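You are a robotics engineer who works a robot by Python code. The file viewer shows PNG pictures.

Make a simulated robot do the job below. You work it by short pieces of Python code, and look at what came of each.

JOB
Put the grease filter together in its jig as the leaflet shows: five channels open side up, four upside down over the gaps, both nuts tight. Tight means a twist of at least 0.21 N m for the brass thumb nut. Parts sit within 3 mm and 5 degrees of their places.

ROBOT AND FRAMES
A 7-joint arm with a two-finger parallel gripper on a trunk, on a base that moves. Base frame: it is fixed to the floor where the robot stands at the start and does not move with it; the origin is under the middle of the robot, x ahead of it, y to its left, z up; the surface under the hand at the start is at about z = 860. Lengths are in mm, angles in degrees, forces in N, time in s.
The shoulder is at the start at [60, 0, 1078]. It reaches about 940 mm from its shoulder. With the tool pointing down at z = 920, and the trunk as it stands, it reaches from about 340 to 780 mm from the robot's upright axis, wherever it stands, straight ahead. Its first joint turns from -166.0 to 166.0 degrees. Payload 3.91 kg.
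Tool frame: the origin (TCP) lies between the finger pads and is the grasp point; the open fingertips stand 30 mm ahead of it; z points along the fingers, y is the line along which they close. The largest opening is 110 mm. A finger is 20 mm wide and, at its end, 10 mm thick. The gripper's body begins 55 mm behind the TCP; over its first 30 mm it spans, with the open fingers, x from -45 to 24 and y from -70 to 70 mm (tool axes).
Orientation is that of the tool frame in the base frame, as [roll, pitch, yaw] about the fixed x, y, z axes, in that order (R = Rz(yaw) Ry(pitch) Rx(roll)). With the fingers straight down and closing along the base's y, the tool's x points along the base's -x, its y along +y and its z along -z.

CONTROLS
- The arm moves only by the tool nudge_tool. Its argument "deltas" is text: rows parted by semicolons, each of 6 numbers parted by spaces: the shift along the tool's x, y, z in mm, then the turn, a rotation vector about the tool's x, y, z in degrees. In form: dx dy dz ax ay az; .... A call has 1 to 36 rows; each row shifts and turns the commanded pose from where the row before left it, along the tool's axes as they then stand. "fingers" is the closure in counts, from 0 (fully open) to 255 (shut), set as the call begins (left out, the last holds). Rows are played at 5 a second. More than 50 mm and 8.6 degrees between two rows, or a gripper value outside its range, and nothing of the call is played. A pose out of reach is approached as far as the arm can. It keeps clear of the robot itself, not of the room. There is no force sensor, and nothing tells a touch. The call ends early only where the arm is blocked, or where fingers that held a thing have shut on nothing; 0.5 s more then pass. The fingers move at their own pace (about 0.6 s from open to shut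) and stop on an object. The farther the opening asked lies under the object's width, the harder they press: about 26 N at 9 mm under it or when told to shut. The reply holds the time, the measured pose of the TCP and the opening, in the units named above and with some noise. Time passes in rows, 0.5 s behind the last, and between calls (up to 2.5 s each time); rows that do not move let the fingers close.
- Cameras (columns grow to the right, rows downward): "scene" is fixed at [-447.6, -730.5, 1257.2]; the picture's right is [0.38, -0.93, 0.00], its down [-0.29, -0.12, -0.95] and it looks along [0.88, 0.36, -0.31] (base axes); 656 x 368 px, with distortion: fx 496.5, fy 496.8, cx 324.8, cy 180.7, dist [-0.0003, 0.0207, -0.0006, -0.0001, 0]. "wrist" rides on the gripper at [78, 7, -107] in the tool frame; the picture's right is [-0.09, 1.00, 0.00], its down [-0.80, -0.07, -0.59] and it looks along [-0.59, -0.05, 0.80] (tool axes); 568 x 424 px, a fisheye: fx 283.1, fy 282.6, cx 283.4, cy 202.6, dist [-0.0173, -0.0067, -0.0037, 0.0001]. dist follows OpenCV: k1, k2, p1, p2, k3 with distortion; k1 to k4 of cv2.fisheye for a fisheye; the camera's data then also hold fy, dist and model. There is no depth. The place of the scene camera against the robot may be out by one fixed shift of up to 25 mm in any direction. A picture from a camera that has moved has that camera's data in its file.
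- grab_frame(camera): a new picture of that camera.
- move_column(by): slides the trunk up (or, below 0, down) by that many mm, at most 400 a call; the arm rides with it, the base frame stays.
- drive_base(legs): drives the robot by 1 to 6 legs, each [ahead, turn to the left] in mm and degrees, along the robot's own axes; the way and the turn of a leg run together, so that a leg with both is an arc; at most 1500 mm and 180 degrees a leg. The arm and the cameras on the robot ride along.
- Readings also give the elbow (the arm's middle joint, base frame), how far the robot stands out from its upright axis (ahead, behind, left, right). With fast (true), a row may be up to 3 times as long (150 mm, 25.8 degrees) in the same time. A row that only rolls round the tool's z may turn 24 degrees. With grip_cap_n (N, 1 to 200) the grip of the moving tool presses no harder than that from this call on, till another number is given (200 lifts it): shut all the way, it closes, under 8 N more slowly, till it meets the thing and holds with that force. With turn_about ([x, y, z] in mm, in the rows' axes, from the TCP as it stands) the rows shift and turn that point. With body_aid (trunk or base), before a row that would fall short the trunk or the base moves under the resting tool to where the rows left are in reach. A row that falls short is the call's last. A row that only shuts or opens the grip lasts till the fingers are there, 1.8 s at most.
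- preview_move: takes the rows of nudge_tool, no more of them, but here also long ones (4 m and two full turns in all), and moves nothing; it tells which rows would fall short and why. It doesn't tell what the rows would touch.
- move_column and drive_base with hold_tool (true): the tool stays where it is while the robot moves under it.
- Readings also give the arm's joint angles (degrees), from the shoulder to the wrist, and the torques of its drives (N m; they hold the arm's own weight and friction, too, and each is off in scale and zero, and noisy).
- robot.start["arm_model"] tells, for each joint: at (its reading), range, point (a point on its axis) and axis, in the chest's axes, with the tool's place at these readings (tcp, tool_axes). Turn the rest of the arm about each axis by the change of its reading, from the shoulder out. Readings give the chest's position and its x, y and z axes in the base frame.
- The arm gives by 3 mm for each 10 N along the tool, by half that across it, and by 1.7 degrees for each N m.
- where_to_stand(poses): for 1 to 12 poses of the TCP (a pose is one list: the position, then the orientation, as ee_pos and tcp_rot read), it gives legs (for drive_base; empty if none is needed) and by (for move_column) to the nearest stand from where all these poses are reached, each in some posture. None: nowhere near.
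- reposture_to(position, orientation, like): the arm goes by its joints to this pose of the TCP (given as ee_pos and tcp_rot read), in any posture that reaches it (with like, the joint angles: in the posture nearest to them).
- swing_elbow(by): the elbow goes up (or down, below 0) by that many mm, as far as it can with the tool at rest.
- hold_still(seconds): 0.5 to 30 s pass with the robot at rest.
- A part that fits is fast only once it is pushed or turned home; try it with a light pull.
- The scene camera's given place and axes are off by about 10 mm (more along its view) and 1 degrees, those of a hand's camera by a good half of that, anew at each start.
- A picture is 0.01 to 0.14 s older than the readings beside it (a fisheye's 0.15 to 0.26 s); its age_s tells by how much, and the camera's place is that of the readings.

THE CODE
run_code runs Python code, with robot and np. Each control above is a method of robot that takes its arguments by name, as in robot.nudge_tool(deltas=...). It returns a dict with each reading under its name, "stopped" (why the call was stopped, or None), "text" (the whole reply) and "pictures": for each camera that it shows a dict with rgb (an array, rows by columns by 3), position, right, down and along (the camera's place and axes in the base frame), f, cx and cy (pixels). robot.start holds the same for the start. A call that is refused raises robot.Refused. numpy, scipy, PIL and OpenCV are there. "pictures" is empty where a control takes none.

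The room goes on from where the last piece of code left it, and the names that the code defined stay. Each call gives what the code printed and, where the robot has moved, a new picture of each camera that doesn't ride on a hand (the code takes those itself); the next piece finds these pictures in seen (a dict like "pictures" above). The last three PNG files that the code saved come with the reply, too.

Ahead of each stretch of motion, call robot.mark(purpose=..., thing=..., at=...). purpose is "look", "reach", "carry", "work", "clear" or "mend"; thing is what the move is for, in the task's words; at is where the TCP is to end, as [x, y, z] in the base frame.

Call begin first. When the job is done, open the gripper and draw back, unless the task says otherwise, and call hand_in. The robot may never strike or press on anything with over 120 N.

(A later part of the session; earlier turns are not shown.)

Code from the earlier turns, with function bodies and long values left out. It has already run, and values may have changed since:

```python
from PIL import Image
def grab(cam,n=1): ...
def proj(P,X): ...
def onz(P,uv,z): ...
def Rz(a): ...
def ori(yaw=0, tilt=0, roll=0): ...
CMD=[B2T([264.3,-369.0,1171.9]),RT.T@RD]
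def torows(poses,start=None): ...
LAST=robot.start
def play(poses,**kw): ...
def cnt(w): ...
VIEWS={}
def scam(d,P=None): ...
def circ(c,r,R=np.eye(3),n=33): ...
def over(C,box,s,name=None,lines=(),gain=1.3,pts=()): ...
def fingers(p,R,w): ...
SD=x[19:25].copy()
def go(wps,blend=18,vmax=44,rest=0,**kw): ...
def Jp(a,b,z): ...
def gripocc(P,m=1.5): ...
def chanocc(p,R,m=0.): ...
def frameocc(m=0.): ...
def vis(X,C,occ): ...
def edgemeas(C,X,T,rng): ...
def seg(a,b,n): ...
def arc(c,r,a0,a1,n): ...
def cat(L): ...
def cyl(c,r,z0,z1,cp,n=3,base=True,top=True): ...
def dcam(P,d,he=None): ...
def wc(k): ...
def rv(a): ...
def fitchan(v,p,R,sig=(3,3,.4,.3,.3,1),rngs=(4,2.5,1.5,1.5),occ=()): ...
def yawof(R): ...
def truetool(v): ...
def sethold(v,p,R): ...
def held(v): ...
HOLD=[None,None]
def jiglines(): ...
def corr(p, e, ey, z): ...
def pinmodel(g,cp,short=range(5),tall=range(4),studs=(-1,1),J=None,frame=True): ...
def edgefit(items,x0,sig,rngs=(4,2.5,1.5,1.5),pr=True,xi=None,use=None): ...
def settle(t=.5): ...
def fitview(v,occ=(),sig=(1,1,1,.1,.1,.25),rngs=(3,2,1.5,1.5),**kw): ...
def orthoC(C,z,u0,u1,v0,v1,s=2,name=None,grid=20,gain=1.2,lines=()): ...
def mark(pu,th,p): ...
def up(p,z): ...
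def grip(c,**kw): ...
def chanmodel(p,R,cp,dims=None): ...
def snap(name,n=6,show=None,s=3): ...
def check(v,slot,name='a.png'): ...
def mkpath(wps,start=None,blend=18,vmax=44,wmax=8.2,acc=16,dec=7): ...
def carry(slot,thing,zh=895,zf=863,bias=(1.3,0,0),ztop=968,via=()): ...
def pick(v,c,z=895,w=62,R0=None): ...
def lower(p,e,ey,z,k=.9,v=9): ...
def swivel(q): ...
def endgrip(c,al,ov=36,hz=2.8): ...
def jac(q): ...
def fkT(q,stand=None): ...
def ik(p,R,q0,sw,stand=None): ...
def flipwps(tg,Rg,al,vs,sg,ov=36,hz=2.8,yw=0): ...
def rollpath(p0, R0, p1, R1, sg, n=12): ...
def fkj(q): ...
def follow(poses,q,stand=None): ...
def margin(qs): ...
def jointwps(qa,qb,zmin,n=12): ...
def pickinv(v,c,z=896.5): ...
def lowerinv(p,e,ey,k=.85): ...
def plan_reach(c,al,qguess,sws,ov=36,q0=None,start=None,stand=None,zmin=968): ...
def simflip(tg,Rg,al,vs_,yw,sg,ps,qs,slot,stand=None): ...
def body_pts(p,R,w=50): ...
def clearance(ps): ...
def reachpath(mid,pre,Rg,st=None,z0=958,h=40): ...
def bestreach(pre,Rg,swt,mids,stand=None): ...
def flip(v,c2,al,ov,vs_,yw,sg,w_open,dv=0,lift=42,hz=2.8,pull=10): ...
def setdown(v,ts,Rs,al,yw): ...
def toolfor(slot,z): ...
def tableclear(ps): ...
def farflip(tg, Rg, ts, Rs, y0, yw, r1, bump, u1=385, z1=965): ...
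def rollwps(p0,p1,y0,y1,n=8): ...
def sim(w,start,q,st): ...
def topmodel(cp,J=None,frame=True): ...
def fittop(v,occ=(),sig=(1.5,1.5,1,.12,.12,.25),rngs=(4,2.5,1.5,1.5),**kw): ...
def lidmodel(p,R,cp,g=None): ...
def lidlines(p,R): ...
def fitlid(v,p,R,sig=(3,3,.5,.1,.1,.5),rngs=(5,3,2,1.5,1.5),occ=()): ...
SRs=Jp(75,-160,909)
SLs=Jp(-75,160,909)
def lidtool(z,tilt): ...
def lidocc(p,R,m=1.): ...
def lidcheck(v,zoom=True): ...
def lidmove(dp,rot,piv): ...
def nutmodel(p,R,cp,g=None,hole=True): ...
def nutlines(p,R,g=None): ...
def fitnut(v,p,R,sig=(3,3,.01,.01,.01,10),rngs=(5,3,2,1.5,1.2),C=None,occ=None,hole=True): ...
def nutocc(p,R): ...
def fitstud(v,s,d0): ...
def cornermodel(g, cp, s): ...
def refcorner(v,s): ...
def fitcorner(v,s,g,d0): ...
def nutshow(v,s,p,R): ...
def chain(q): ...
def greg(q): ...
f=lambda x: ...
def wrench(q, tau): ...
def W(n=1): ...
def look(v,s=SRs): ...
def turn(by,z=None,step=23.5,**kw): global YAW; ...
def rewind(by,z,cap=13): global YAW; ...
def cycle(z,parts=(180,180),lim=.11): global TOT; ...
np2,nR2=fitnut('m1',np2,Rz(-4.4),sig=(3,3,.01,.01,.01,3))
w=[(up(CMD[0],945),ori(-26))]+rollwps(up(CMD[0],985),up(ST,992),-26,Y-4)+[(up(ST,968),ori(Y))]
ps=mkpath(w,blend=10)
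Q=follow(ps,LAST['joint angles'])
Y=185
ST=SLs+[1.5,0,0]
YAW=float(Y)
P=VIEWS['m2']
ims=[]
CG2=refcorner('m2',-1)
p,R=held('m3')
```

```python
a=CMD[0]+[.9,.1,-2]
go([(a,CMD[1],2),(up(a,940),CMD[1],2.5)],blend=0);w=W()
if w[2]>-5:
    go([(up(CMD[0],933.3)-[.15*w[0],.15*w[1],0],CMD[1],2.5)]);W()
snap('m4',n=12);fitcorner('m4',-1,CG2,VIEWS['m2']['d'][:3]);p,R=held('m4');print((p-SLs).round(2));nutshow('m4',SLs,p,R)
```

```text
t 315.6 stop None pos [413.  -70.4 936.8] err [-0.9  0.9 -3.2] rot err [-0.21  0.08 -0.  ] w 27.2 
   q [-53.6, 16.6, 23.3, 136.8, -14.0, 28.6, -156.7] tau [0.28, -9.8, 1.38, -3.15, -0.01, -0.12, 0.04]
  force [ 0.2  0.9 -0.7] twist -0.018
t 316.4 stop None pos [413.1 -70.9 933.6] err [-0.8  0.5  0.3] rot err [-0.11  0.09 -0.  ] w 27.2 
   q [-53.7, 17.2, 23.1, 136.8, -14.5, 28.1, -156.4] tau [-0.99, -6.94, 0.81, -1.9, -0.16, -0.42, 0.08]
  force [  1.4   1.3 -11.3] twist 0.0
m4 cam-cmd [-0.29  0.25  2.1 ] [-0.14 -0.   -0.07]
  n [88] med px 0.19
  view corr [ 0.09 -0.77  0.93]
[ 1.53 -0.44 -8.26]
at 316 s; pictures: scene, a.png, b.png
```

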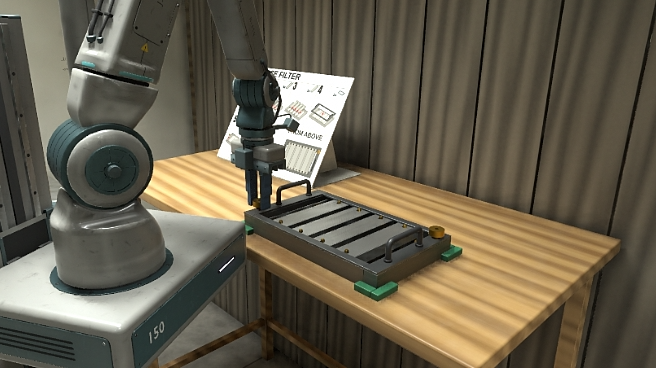

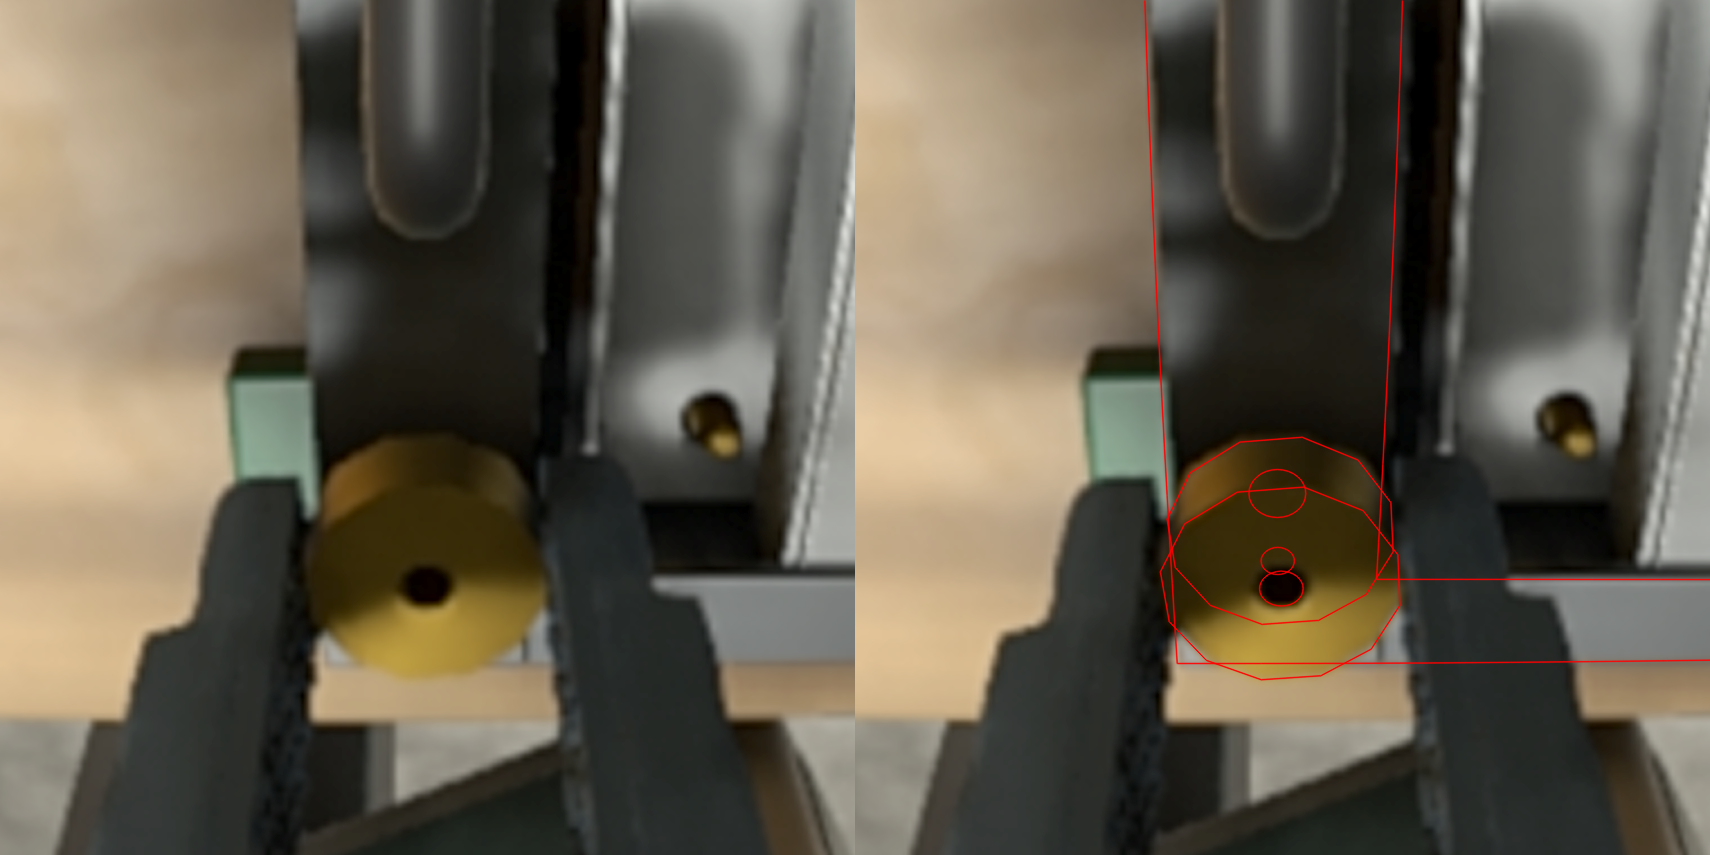

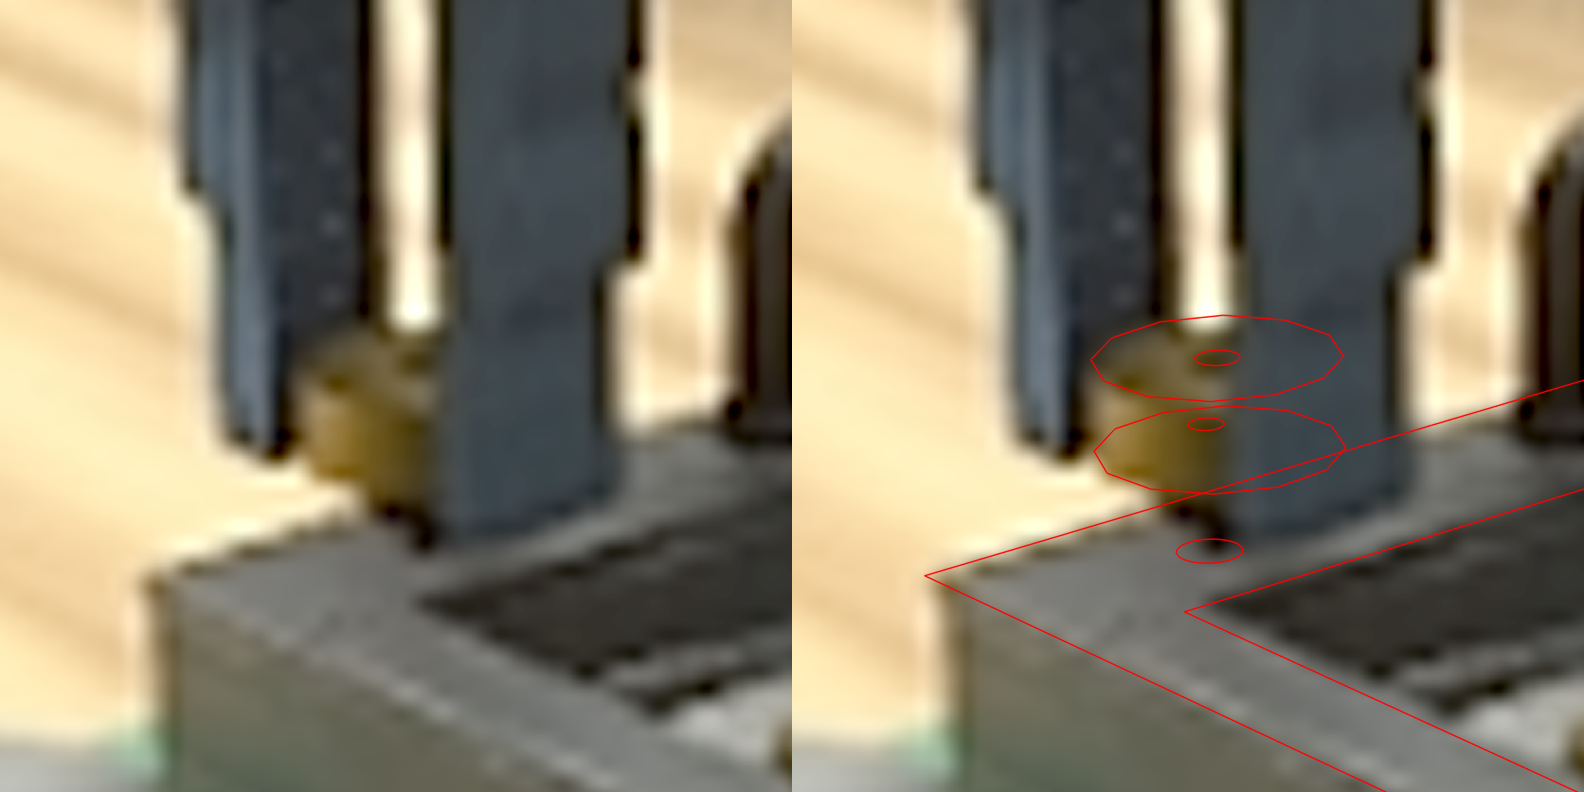

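```python
OFF=np.array([.3,0,0]);AXC=(CMD[0]+CMD[1]@OFF)[:2]-[.15,.15];print(AXC)
t=robot.preview_move(deltas=torows([(CMD[0],ori(YAW-a)) for a in np.linspace(0,375,17)[1:]])[0])['text'];print(t)
assert 'every row' in t
mark('work','second brass thumb nut',up(SLs,929))
w=turn(-187.5,933.6);w=turn(-187.5,933.2);TOT=375
go([(up(CMD[0],CMD[0][2]+min(6,.3*(5-w[2]))),CMD[1],4)]);W();look('m5',SLs);print(CMD[0])
```

```text
[414.06110312 -71.49114008]
would fall short: row 16 (row 16: the arm would meet the robot's body; short by 0.0 mm and 3.0 degrees; another posture of the arm reaches the last pose; with body_aid the robot looks for a place from which the rows are in reach)
Traceback (most recent call last):
  File "code108", line 3, in <module>
    assert 'every row' in t
           ^^^^^^^^^^^^^^^^
AssertionError
at 316 s; pictures: scene
```

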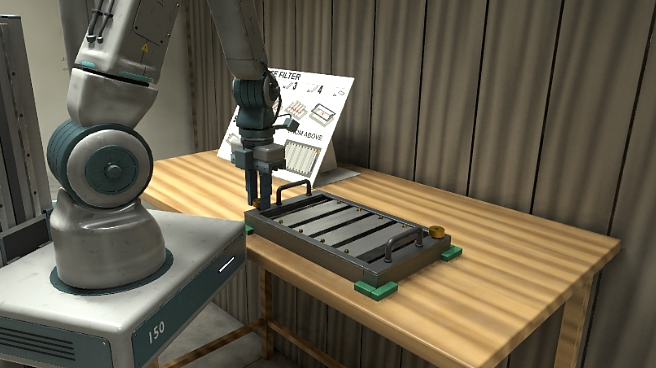

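```python
t=robot.preview_move(deltas=torows([(CMD[0],ori(YAW-a)) for a in np.linspace(0,345,16)[1:]])[0])['text'];print(t)
assert 'every row' in t
mark('work','second brass thumb nut',up(SLs,929))
w=turn(-164,933.6);w=turn(-176,933.2);TOT=340
go([(up(CMD[0],CMD[0][2]+min(6,.3*(5-w[2]))),CMD[1],4)]);W();look('m5',SLs);print(CMD[0])
```

```text
every row is in reach
t 318.5 stop None pos [414.8 -70.7 933.6] err [ 0.5  0.7 -0. ] rot err [-0.3  -0.33  0.2 ] w 27.2 
   q [-89.2, 16.7, -16.0, 136.7, 9.3, 27.3, -15.6] tau [1.28, -8.25, -0.51, -0.97, -0.23, 0.55, 0.04]
  force [-1.8 -1.9 -5.4] twist -0.007
t 320.4 stop None pos [413.  -72.4 932.8] err [-0.8 -0.8 -0.4] rot err [-0.27  0.1   0.3 ] w 27.2 
   q [-114.2, 21.5, -44.4, 136.7, 29.3, 31.2, 140.8] tau [-0.71, -8.15, -0.65, -3.11, 0.32, -0.28, 0.11]
  force [ 2.   2.1 -7.1] twist 0.046
t 321.0 stop None pos [413.  -72.4 932.8] err [-0.8 -0.8 -4. ] rot err [-0.27  0.1   0.3 ] w 27.2 
   q [-114.4, 21.3, -44.5, 136.8, 29.1, 31.1, 141.0] tau [-2.38, -11.77, -1.0, -4.06, 0.19, 0.32, 0.12]
  force [-0.8  3.1  6.5] twist 0.032
m5 cam-cmd [-0.84  0.43 -3.92] [-0.25  0.07  0.21]
[413.79187114 -71.6142184  936.83093816]
at 321 s; pictures: scene, a.png
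```

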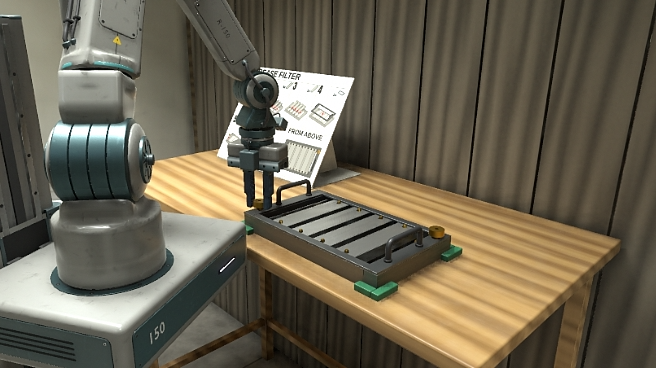

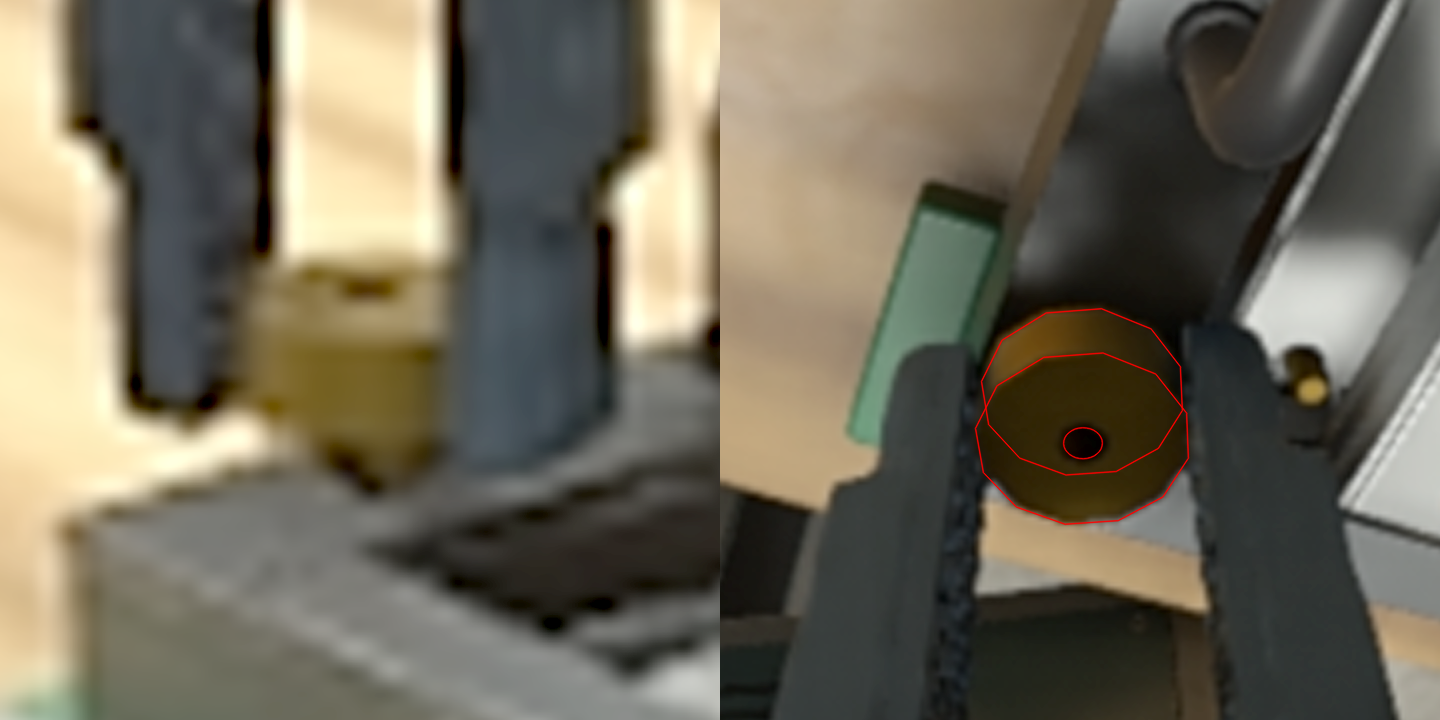

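```python
def turn(by,z=None,step=23.5,tail=0,**kw):
    global YAW
    b=abs(by)-tail;n=int(np.ceil(b/step));ss=list(np.arange(1,n+1)/n*b/abs(by))+([1.] if tail else [])
    c0=CMD[0]+CMD[1]@OFF;c1=np.r_[AXC,c0[2] if z is None else z];ps=[]
    for s in ss: R=ori(YAW+by*s);ps.append((c0+(c1-c0)*s-R@OFF,R))
    t=robot.preview_move(deltas=torows(ps)[0])['text'];assert 'every row' in t,t
    play(ps,**kw);YAW+=by;return W()
def cycle(z,parts=(165,165),lim=.11):
    global TOT
    rewind(sum(parts),z);grip(255,grip_cap_n=13);w0=LAST['width'];a=0
    for b in parts:
        a+=b;w=turn(-b,z-.1-a/360,step=23.7);TOT+=b
        if abs(w[3])>lim or abs(LAST['width']-w0)>.5: print('twist or slip at',TOT);return True
    return False
for z in(934.3,933.4,932.5):
    if cycle(z): break
look('m6',SLs);print(TOT)
```

```text
t 324.9 stop None pos [414.2 -70.9 931.7] err [ 0.4  0.6 -2.6] rot err [-0.13 -0.29  0.1 ] w 37.1 
   q [-42.0, 19.7, 36.5, 137.0, -25.0, 29.0, -136.2] tau [-0.9, -9.21, 1.22, -2.95, -0.21, 0.07, 0.06]
t 325.6 stop None pos [413.5 -71.4 930.2] err [-0.3  0.1 -4.1] rot err [-0.32 -0.27  0.3 ] w 26.5 
   q [-42.0, 19.7, 36.5, 137.0, -25.1, 29.0, -136.3] tau [0.06, -9.9, 1.55, -2.78, -0.07, -0.15, 0.07]
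t 327.7 stop None pos [413.8 -71.5 929.8] err [-0.5 -0.  -3.9] rot err [-0.11 -0.53 -0.1 ] w 25.8 
   q [-77.3, 16.3, -2.7, 137.0, 1.1, 26.4, 3.8] tau [-0.96, -10.1, 0.76, -3.0, 0.15, 0.08, 0.07]
  force [-0.4  2.  -0.7] twist 0.005
twist or slip at 505
m6 cam-cmd [-1.22  0.34 -3.57] [-0.19 -0.29 -0.22]
505
at 328 s; pictures: scene, a.png
```

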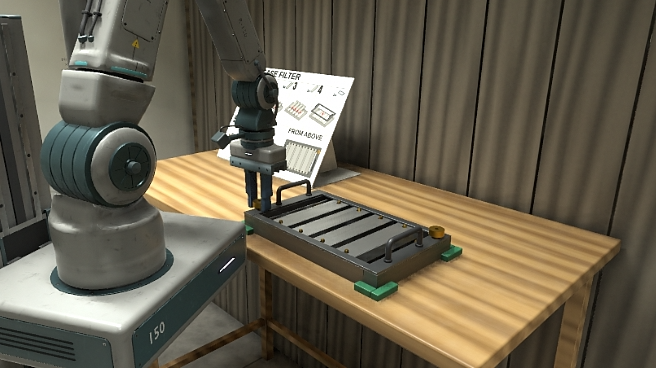

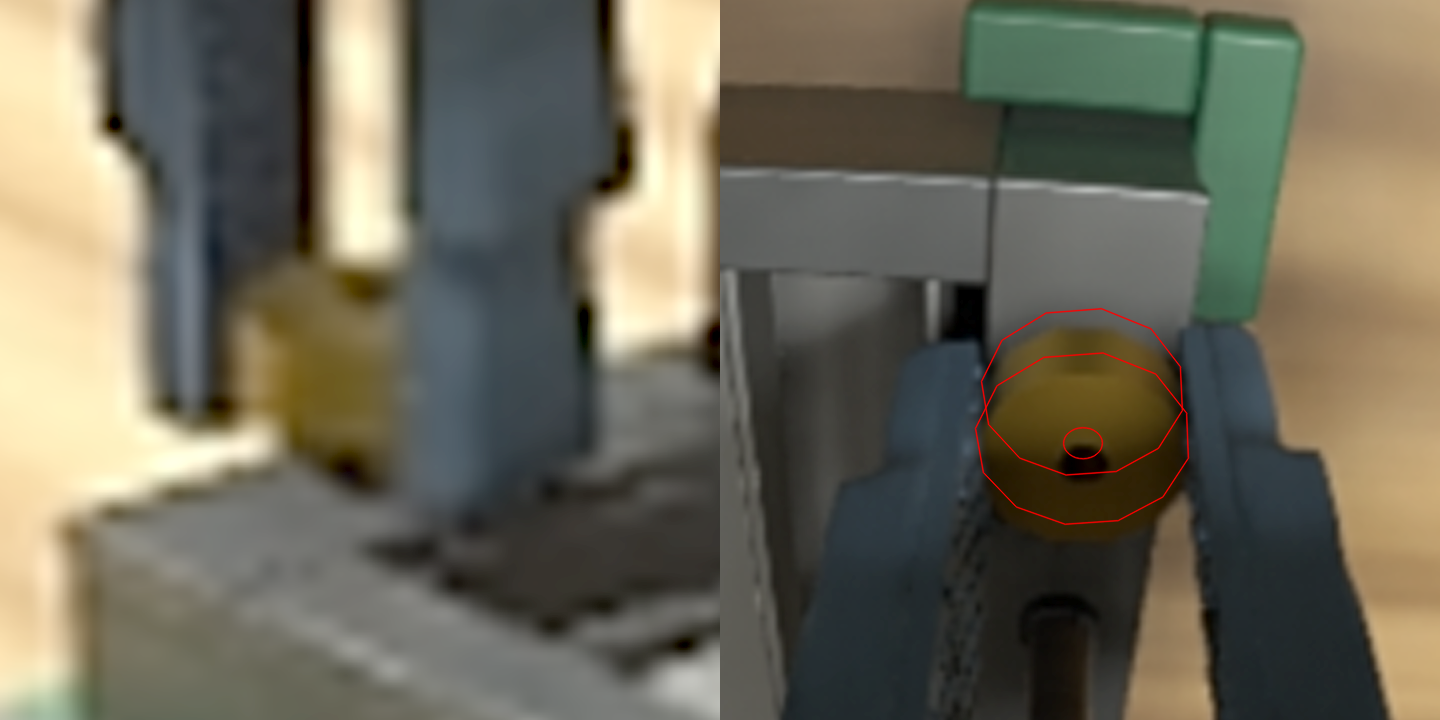

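```python
OFF[:]=0;AXC+=[0,-.15]
w=turn(-165,933.3,tail=3);TOT+=165
def cycle(z,parts=(330,),lim=.1,cap=13):
    global TOT
    rewind(sum(parts),z);grip(255,grip_cap_n=cap);a=0
    for b in parts:
        a+=b;w=turn(-b,z-.1-a/360,step=23.7,tail=3);TOT+=b
        if abs(w[3])>lim: print('twist at',TOT);return True
    return False
if abs(w[3])<.1: cycle(935.6)
look('m7',SLs);print(TOT)
```

```text
t 329.7 stop None pos [415.7 -70.8 929.7] err [ 1.6  0.9 -3.6] rot err [-0.05 -0.13 -0.4 ] w 25.8 
   q [-113.5, 21.8, -43.7, 136.8, 30.3, 30.5, 140.4] tau [0.76, -8.36, -1.59, -1.33, -0.38, 0.45, 0.05]
  force [-2.1 -1.8 -3.4] twist -0.004
t 333.5 stop None pos [412.4 -72.5 930.1] err [-1.7 -0.9 -5.5] rot err [-0.11 -0.09  0.1 ] w 36.6 
   q [-43.0, 19.4, 35.1, 137.0, -23.5, 29.0, -137.9] tau [-0.8, -9.32, 1.14, -2.99, -0.24, 0.07, 0.05]
t 334.2 stop None pos [412.7 -71.8 930. ] err [-1.4 -0.2 -5.6] rot err [-0.11 -0.09  0.3 ] w 27.3 
   q [-43.1, 19.5, 35.1, 136.9, -23.5, 29.0, -137.9] tau [-0.39, -9.49, 1.17, -2.97, -0.2, -0.02, 0.09]
t 337.5 stop None pos [413.9 -71.6 930.4] err [-0.2 -0.  -4.2] rot err [-0.01 -0.22 -0.  ] w 25.5 
   q [-113.3, 21.7, -43.4, 136.9, 30.2, 30.2, 140.3] tau [-0.66, -9.56, -1.16, -1.38, -0.05, 0.53, 0.05]
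  force [-2.5  0.2 -1.6] twist 0.0
m7 cam-cmd [ 0.74  0.75 -3.25] [ 0.03 -0.28 -0.01]
1000
at 337 s; pictures: scene, a.png
```

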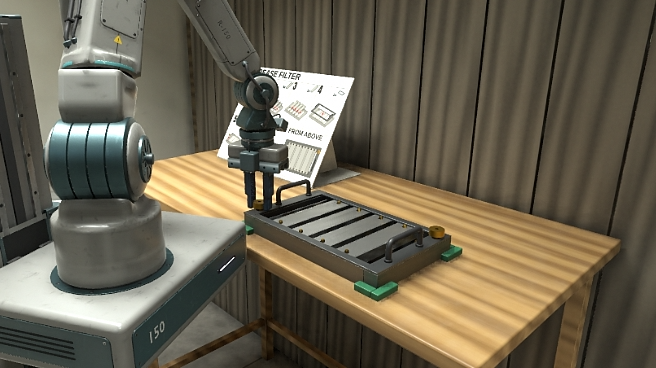

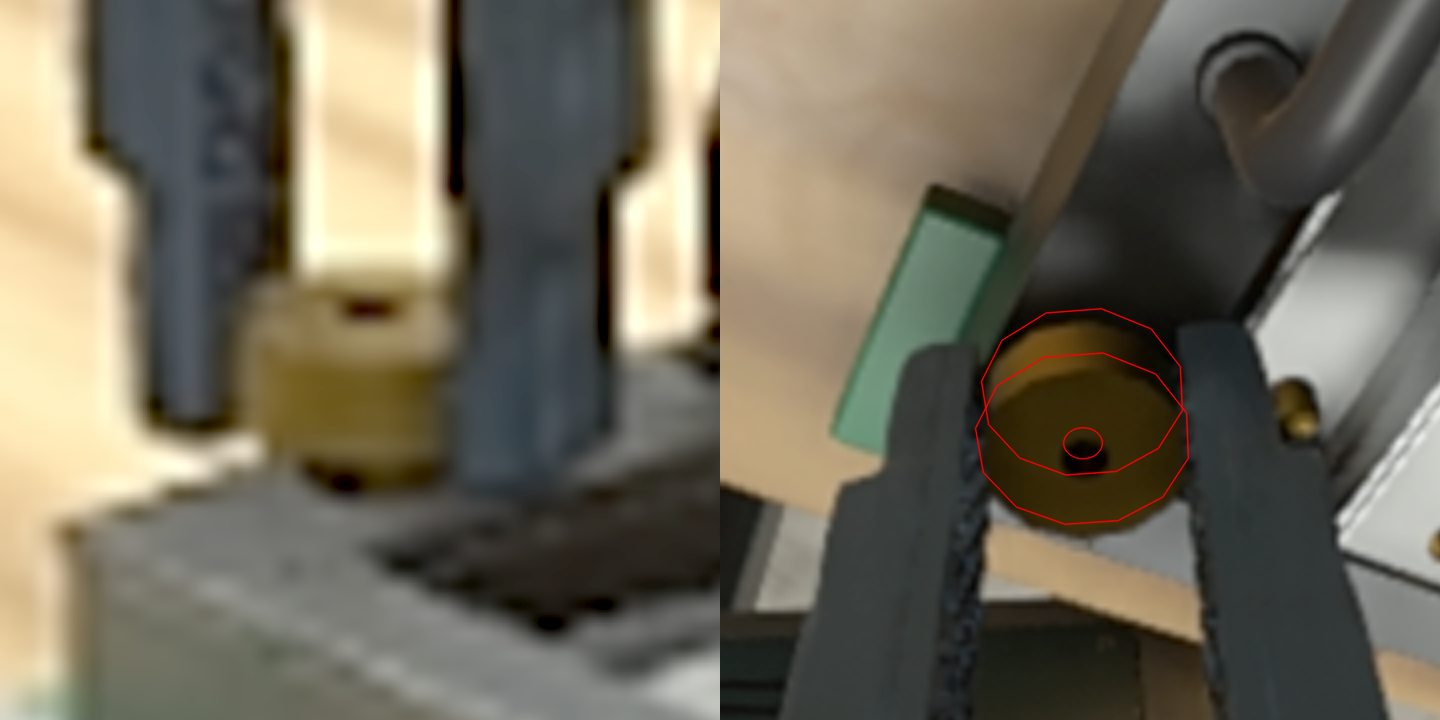

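```python
AXC+=[.15,0];OFF[:]=[.3,0,0]
cycle(935.4,parts=(165,165),lim=.08)
look('m8',SLs);print(TOT)
```

```text
t 341.7 stop None pos [411.6 -70.2 929.9] err [-2.3  1.4 -5.5] rot err [-0.21 -0.08  0.2 ] w 37.4 
   q [-41.1, 20.0, 37.6, 137.0, -25.9, 29.3, -135.3] tau [0.74, -9.15, 1.42, -2.9, -0.22, -0.01, 0.06]
t 342.4 stop None pos [413.6 -71.5 930.2] err [-0.3  0.1 -5.2] rot err [-0.21 -0.08  0.3 ] w 27.5 
   q [-41.1, 20.1, 37.6, 137.0, -26.0, 29.4, -135.4] tau [0.09, -9.98, 1.76, -2.86, -0.04, -0.2, 0.05]
t 344.4 stop None pos [414.5 -71.9 929.6] err [-0.1 -0.4 -5.2] rot err [-0.51  0.01 -0.1 ] w 27.1 
   q [-76.0, 16.6, -1.2, 136.7, -0.1, 26.8, 4.9] tau [-1.92, -11.49, 0.69, -2.89, 0.24, 0.06, 0.08]
  force [-0.9  2.4  2. ] twist 0.014
t 346.3 stop None pos [412.5 -71.7 929.9] err [-1.4  0.1 -4.5] rot err [-0.04  0.09  0.1 ] w 25.4 
   q [-112.2, 21.6, -42.2, 136.8, 29.3, 30.3, 141.0] tau [0.55, -9.45, -1.07, -3.3, -0.06, -0.07, 0.07]
  force [ 0.8  0.4 -1.6] twist 0.003
m8 cam-cmd [-0.64 -0.03 -4.18] [-0.02  0.07  0.06]
1330
at 346 s; pictures: scene, a.png
```

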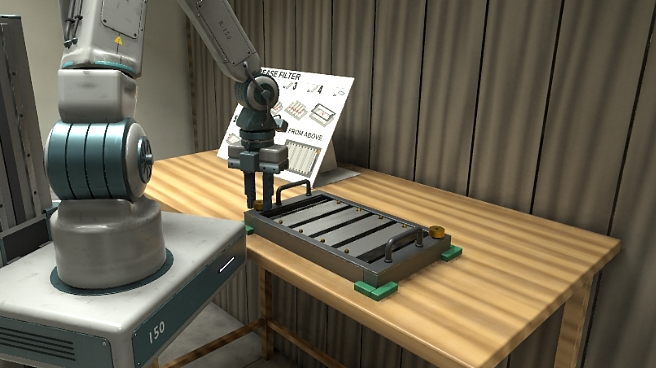

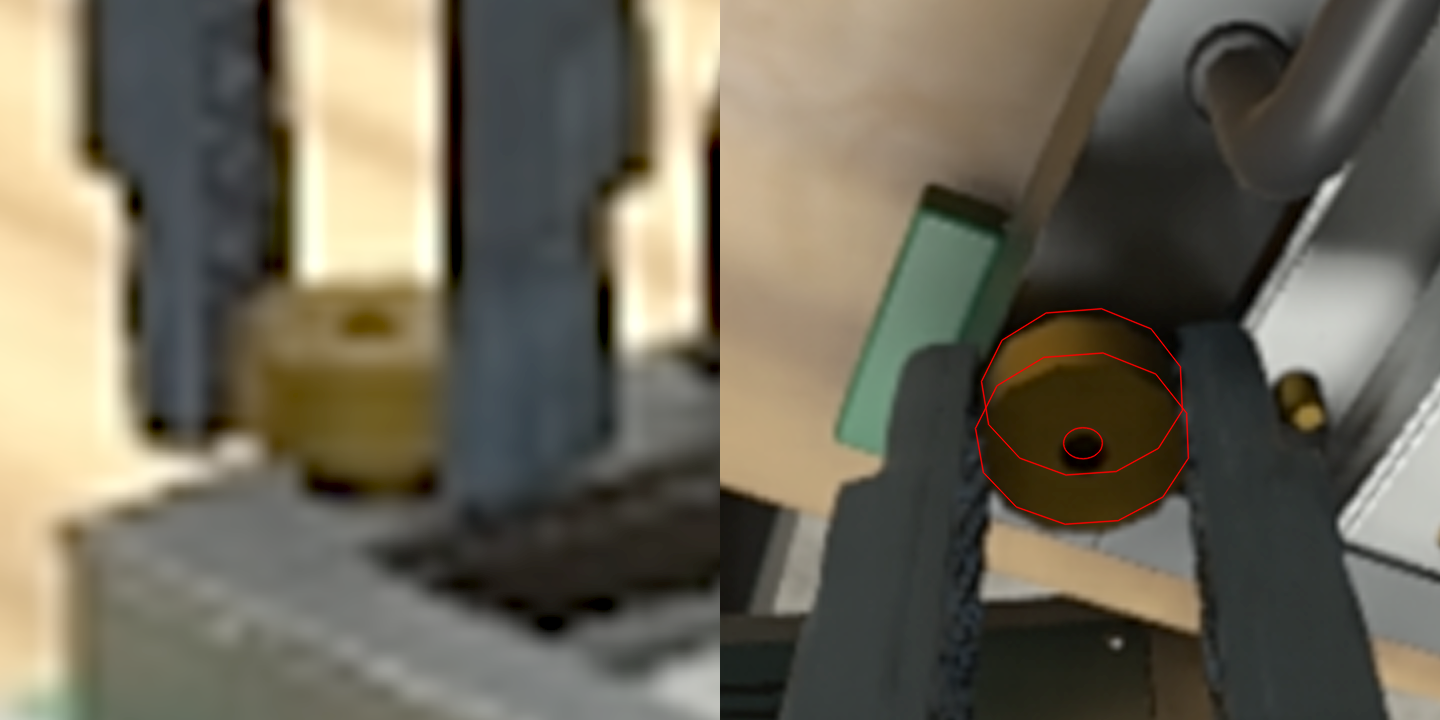

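```python
def turnrows(rs,dz=0,**kw):
    global YAW
    cs=np.cumsum(rs);c0=CMD[0]+CMD[1]@OFF;ps=[]
    for a in cs: R=ori(YAW-a);ps.append((c0+[0,0,dz*a/cs[-1]]-R@OFF,R))
    t=robot.preview_move(deltas=torows(ps)[0])['text'];assert 'every row' in t,t
    play(ps,**kw);YAW-=cs[-1];return W()
rewind(330,934.6);grip(255)
for k in range(5):
    w=turnrows([20,22,14,4,2],-.17);TOT+=62
    if w[3]>.07: break
look('m9',SLs);print(TOT,YAW)
```

```text
t 350.4 stop None pos [413.3 -69.9 931. ] err [-0.6  1.7 -3.6] rot err [-0.09  0.11  0.4 ] w 37.4 
   q [-40.8, 20.2, 38.0, 136.8, -25.9, 29.6, -135.6] tau [-0.34, -9.97, 1.44, -2.63, -0.16, -0.04, 0.1]
t 351.4 stop None pos [413.1 -71.6 931.4] err [-0.8 -0.  -3.2] rot err [-0.39  0.13 -0.  ] w 27.2 
   q [-40.9, 20.2, 37.8, 136.9, -25.9, 29.6, -135.2] tau [-1.02, -9.79, 1.49, -3.07, -0.17, -0.1, 0.12]
t 352.7 stop None pos [412.9 -71.4 930.5] err [-1.2 -0.  -3.9] rot err [-0.32 -0.03 -0.  ] w 27.1 
   q [-54.8, 17.5, 22.1, 136.8, -14.6, 27.8, -84.3] tau [0.39, -10.41, 0.45, -2.2, -0.12, 0.37, 0.1]
  force [-1.1 -1.2  0.2] twist 0.041
t 353.9 stop None pos [413.1 -71.9 930.1] err [-1.3 -0.5 -4.2] rot err [-0.25 -0.31  0.1 ] w 26.8 
   q [-67.2, 16.4, 8.4, 137.0, -6.0, 26.6, -30.5] tau [-0.86, -10.01, 0.74, -1.85, 0.02, 0.43, 0.07]
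  force [-2.   0.7 -0.7] twist 0.0
t 355.2 stop None pos [414.1 -71.2 929.7] err [-0.4  0.5 -4.4] rot err [-0.28  0.15  0.2 ] w 27.4 
   q [-81.3, 16.7, -7.2, 136.7, 4.0, 27.0, 21.5] tau [-0.8, -10.67, 0.25, -2.65, 0.04, 0.01, 0.19]
  force [-0.2  1.1 -0.6] twist 0.109
m9 cam-cmd [-1.2   0.18 -3.92] [-0.26  0.17  0.1 ]
1516 -11.0
at 355 s; pictures: scene, a.png
```

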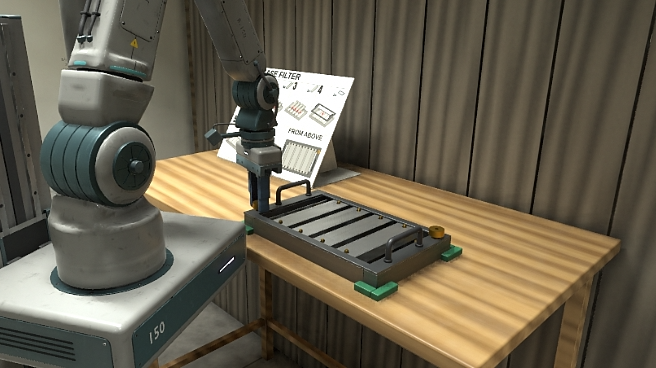

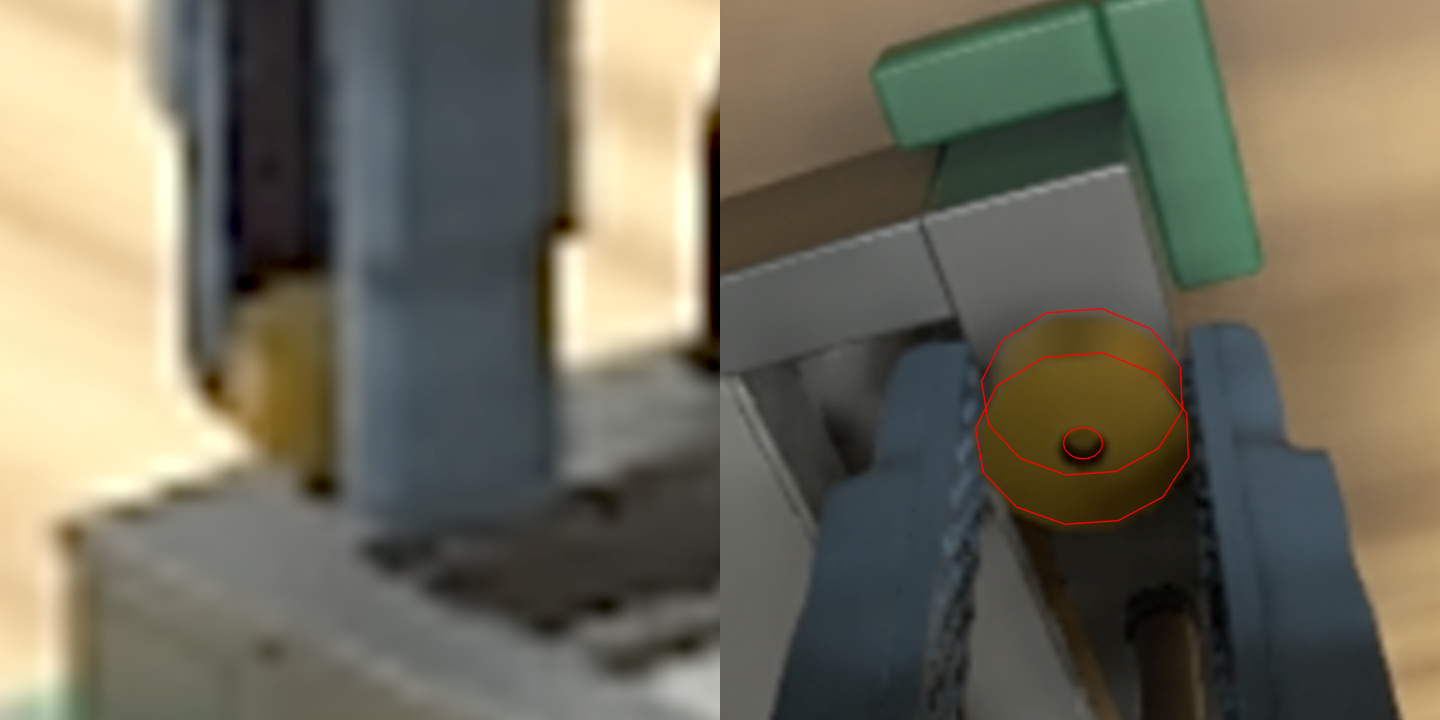

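```python
names=['m9']
w=turnrows([0,.5,1,1,1,.5],grip_cap_n=200);TOT+=4;snap('t0',n=10);names.append('t0')
for k in range(1,4):
    if w[3]>.33: break
    w=turnrows([1.5,2,1.5,1]);TOT+=6;snap('t%d'%k,n=10);names.append('t%d'%k)
ims=[]
for v in names:
    C=wc(v);c=onz(C,[284.4,201.5],912) if False else SLs
    ims.append(np.vstack([over(C,(244,155,324,235),4.5,None,[],1.5),orthoC(C,911,c[0]-20,c[0]+20,c[1]-20,c[1]+20,9,None,grid=0,gain=1.5)[:360,:360]]))
Image.fromarray(np.hstack(ims)).save('b.png')
```

```text
t 356.6 stop None pos [414.3 -71.4 929.7] err [-0.2  0.4 -4.4] rot err [-0.19  0.05  0.5 ] w 27.2 
   q [-81.9, 16.7, -7.9, 136.7, 4.6, 27.0, 24.6] tau [-1.47, -10.82, 0.37, -2.27, 0.29, 0.09, 0.21]
  force [-1.   2.  -0.6] twist 0.139
t0 cam-cmd [ 0.21  0.55 -4.02] [-0.28  0.2   0.49]
t 357.5 stop None pos [413.8 -71.2 929.7] err [-0.7  0.5 -4.4] rot err [-0.15  0.16  0.4 ] w 26.8 
   q [-83.2, 16.7, -9.3, 136.7, 5.3, 27.0, 30.0] tau [-1.77, -10.63, 0.27, -2.54, 0.37, 0.08, 0.14]
  force [-0.8  2.3 -0.6] twist 0.083
t1 cam-cmd [ 0.03  1.58 -3.91] [-0.33  0.17  0.51]
t 358.5 stop None pos [414.1 -71.3 929.8] err [-0.4  0.4 -4.3] rot err [-0.31  0.05  0.1 ] w 26.4 
   q [-84.5, 16.8, -10.7, 136.8, 6.2, 26.9, 35.4] tau [-1.79, -10.68, 0.27, -2.5, 0.26, 0.05, 0.09]
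  force [-0.7  2.2 -0.7] twist 0.029
t2 cam-cmd [-0.81 -0.29 -2.53] [-0.27  0.11  0.15]
t 359.6 stop None pos [414.  -71.3 929.8] err [-0.5  0.5 -4.3] rot err [-0.14 -0.03  0.1 ] w 25.5 
   q [-85.6, 16.8, -12.0, 136.9, 7.1, 26.8, 40.6] tau [-0.96, -10.67, -0.24, -2.87, -0.15, -0.24, 0.07]
  force [ 0.8  0.5 -1.1] twist -0.008
t3 cam-cmd [-0.55  0.3  -3.75] [-0.25 -0.03  0.07]
at 360 s; pictures: scene, b.png
```

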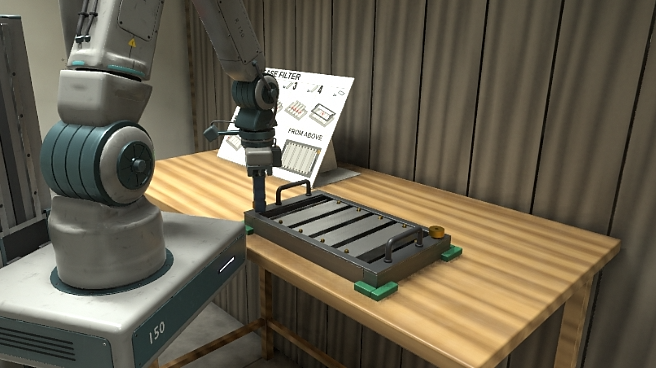

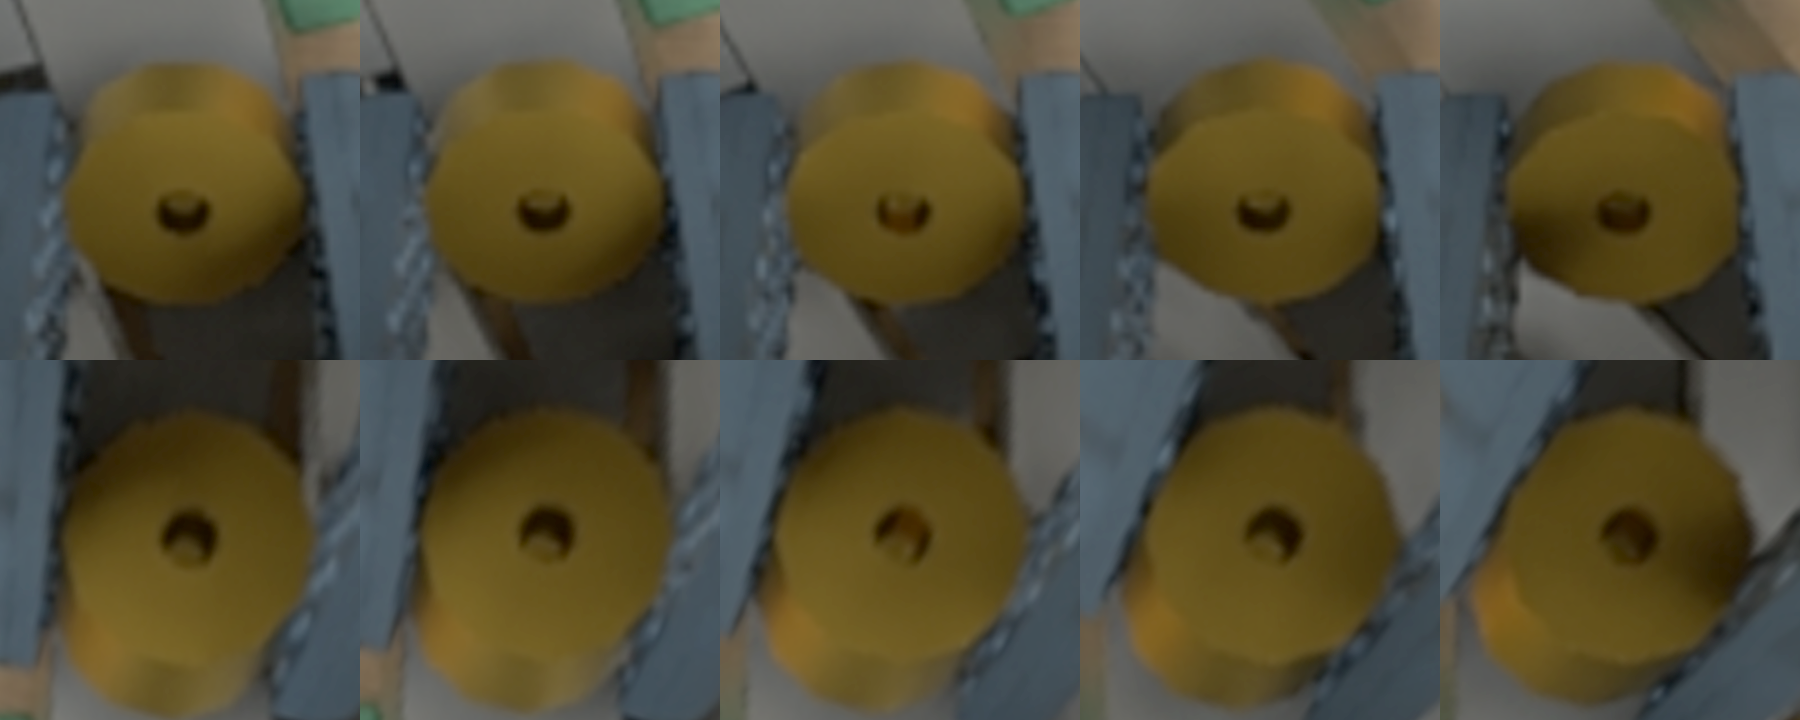

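```python
names=['t3']
for k in range(4,9):
    w=turnrows([.8,1,.7]);TOT+=2.5;snap('t%d'%k,n=10);names.append('t%d'%k)
    if w[3]>.32: break
ims=[]
for v in names:
    C=wc(v);c=SLs
    ims.append(np.vstack([over(C,(244,155,324,235),4,None,[],1.5),orthoC(C,911,c[0]-20,c[0]+20,c[1]-20,c[1]+20,8,None,grid=0,gain=1.5)[:320,:320]]))
Image.fromarray(np.hstack(ims)).save('b.png')
```

```text
t 360.4 stop None pos [414.1 -71.3 929.8] err [-0.4  0.5 -4.3] rot err [-0.34 -0.13  0.5 ] w 25.6 
   q [-86.2, 16.8, -12.5, 136.9, 7.2, 26.8, 42.6] tau [-1.7, -9.93, 0.26, -2.82, 0.31, 0.16, 0.17]
  force [-0.6  2.4 -1.3] twist 0.103
t4 cam-cmd [-0.26  1.01 -2.77] [-0.28 -0.08  0.55]
t 361.1 stop None pos [413.8 -71.1 929.7] err [-0.7  0.7 -4.4] rot err [-0.26 -0.18  1.1 ] w 25.6 
   q [-86.7, 16.8, -13.0, 136.9, 7.4, 26.7, 44.5] tau [-0.99, -9.22, 0.15, -2.61, 0.49, -0.01, 0.31]
  force [ 0.1  2.2 -4.1] twist 0.25
t5 cam-cmd [-0.91 -0.18 -3.7 ] [-0.4  -0.21  0.99]
t 361.8 stop None pos [413.9 -71.2 929.7] err [-0.5  0.6 -4.4] rot err [-0.22  0.05  1.  ] w 25.6 
   q [-86.8, 16.9, -13.3, 136.8, 8.2, 27.0, 46.2] tau [-1.6, -9.98, 0.24, -3.72, 0.65, -0.27, 0.32]
  force [ 1.2  3.4 -2. ] twist 0.261
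t6 cam-cmd [-1.08  0.58 -3.76] [-0.21  0.07  0.99]
t 362.6 stop None pos [413.8 -71.2 929.7] err [-0.6  0.6 -4.4] rot err [-0.36  0.05  1.  ] w 25.6 
   q [-87.5, 16.9, -14.0, 136.9, 8.4, 27.0, 48.6] tau [-1.69, -10.22, 0.22, -2.57, 0.59, 0.19, 0.35]
  force [-1.   2.8 -1.1] twist 0.285
t7 cam-cmd [-0.62  1.66 -3.58] [-0.19 -0.03  0.93]
t 363.4 stop None pos [413.8 -71.1 929.7] err [-0.7  0.7 -4.4] rot err [-0.28 -0.    1.1 ] w 25.6 
   q [-87.9, 17.0, -14.5, 136.8, 8.6, 27.0, 50.6] tau [-0.5, -10.32, -0.32, -2.92, 0.53, -0.19, 0.4]
  force [ 0.6  1.5 -1.8] twist 0.345
t8 cam-cmd [-1.02  0.12 -3.87] [-0.29 -0.02  1.18]
at 363 s; pictures: scene, b.png
```

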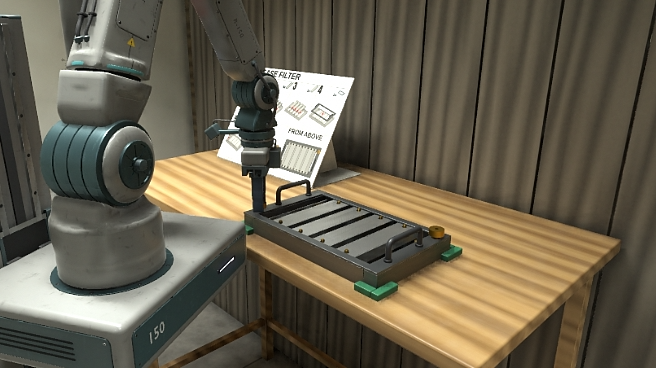

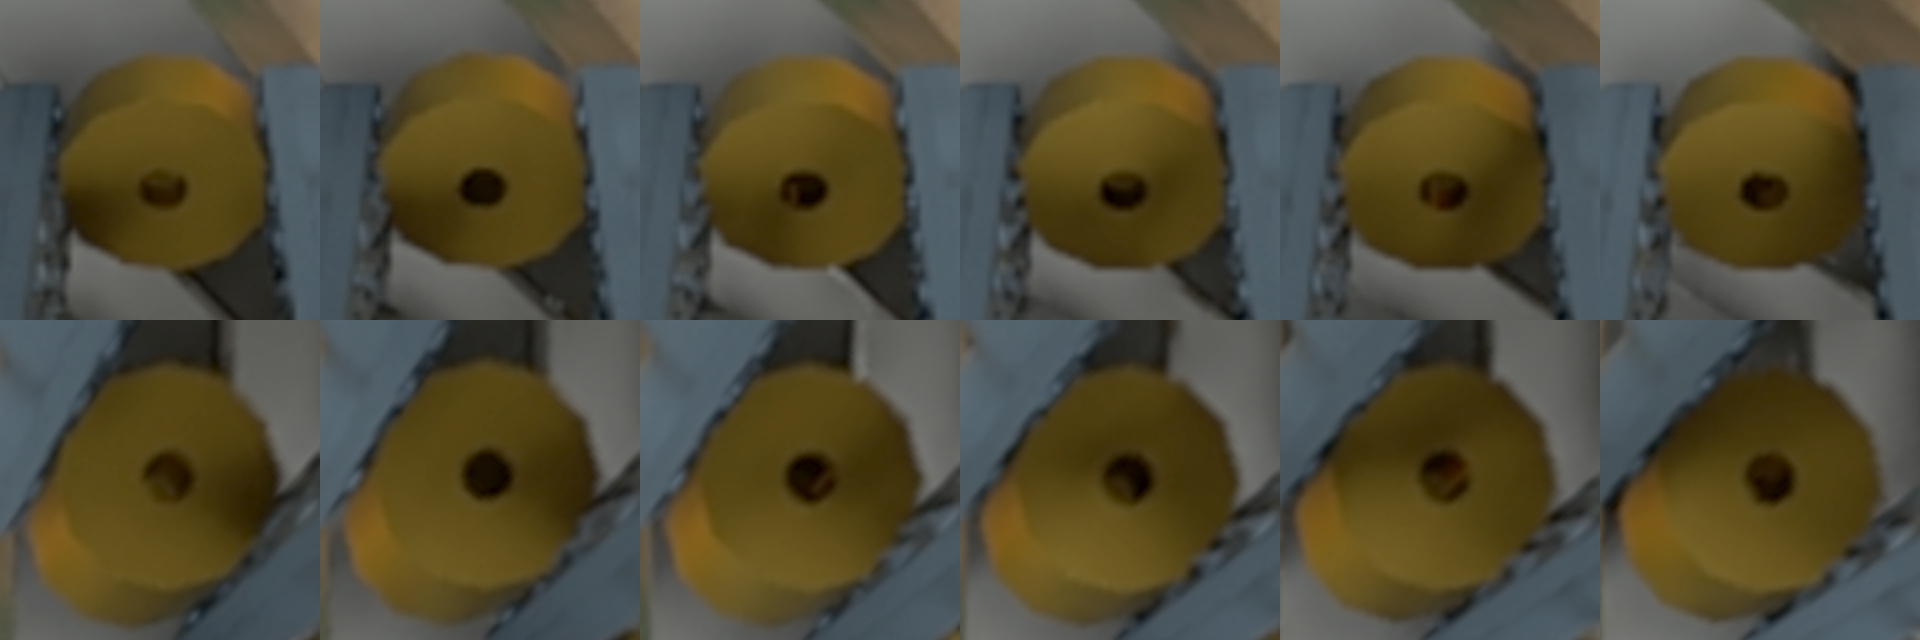

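```python
mark('clear','second brass thumb nut',up(CMD[0],1100))
grip(cnt(44));assert LAST['width']>35
ps=mkpath([(up(CMD[0],1100),CMD[1])]);t=robot.preview_move(deltas=torows(ps)[0])['text'];print(t);assert 'every row' in t
play(ps);settle();snap('z0',n=12);C=wc('z0')
over(C,(60,0,568,320),3.5,'a.png',[],1.3)
S=scam(SD,grab('scene',20));over(S,(230,160,480,310),7,'b.png',[],1.4)
ims=[]
for s in(SLs,SRs):
    q=proj(S,s).round();ims.append(over(S,(q[0]-20,q[1]-18,q[0]+20,q[1]+22),20,None,[],1.5))
    fitnut('z0',up(s,895),Rz(15),sig=(1,1,3,.01,.01,.01),rngs=(2,1.5,1.2),C=S,occ=[],hole=False)
Image.fromarray(np.hstack(ims)).save('c.png')
```

```text
t 364.0 stop None pos [413.8 -70.8 929.9] err [-0.7  1.  -4.2] rot err [-0.14  0.    0.1 ] w 44.4 
   q [-88.2, 17.0, -14.7, 136.8, 8.8, 27.0, 51.5] tau [0.17, -9.87, -0.46, -3.03, 0.0, 0.12, 0.09]
every row is in reach
t 365.9 stop None pos [ 412.9  -73.1 1095.5] err [-1.6 -1.2 -4.5] rot err [-0.28  0.   -0.2 ] w 44.4 
   q [-90.1, -3.0, -15.0, 125.7, -1.3, 57.3, 61.3] tau [-0.44, -6.3, 0.44, -4.93, -0.12, 0.08, 0.06]
t 366.4 stop None pos [ 413.   -73.  1095.3] err [-1.5 -1.2 -4.7] rot err [-0.28  0.   -0.1 ] w 44.4 
   q [-90.1, -3.0, -15.0, 125.7, -1.2, 57.2, 61.2] tau [-0.05, -6.21, 0.14, -4.93, -0.06, 0.02, 0.07]
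z0 cam-cmd [-3.25  0.67 -3.29] [-0.33  0.04 -0.05]
  n [90] med px 0.08
  nut [414.24 -71.23 895.75] [ 0.  0. 15.] x [ 0.81 -0.25  0.75  0.    0.    0.  ]
  n [79] med px 0.17
  nut [ 564.26 -391.36  897.15] [ 0.  0. 15.] x [ 0.61 -0.47  2.15  0.    0.   -0.  ]
at 366 s; pictures: scene, a.png, b.png, c.png
```

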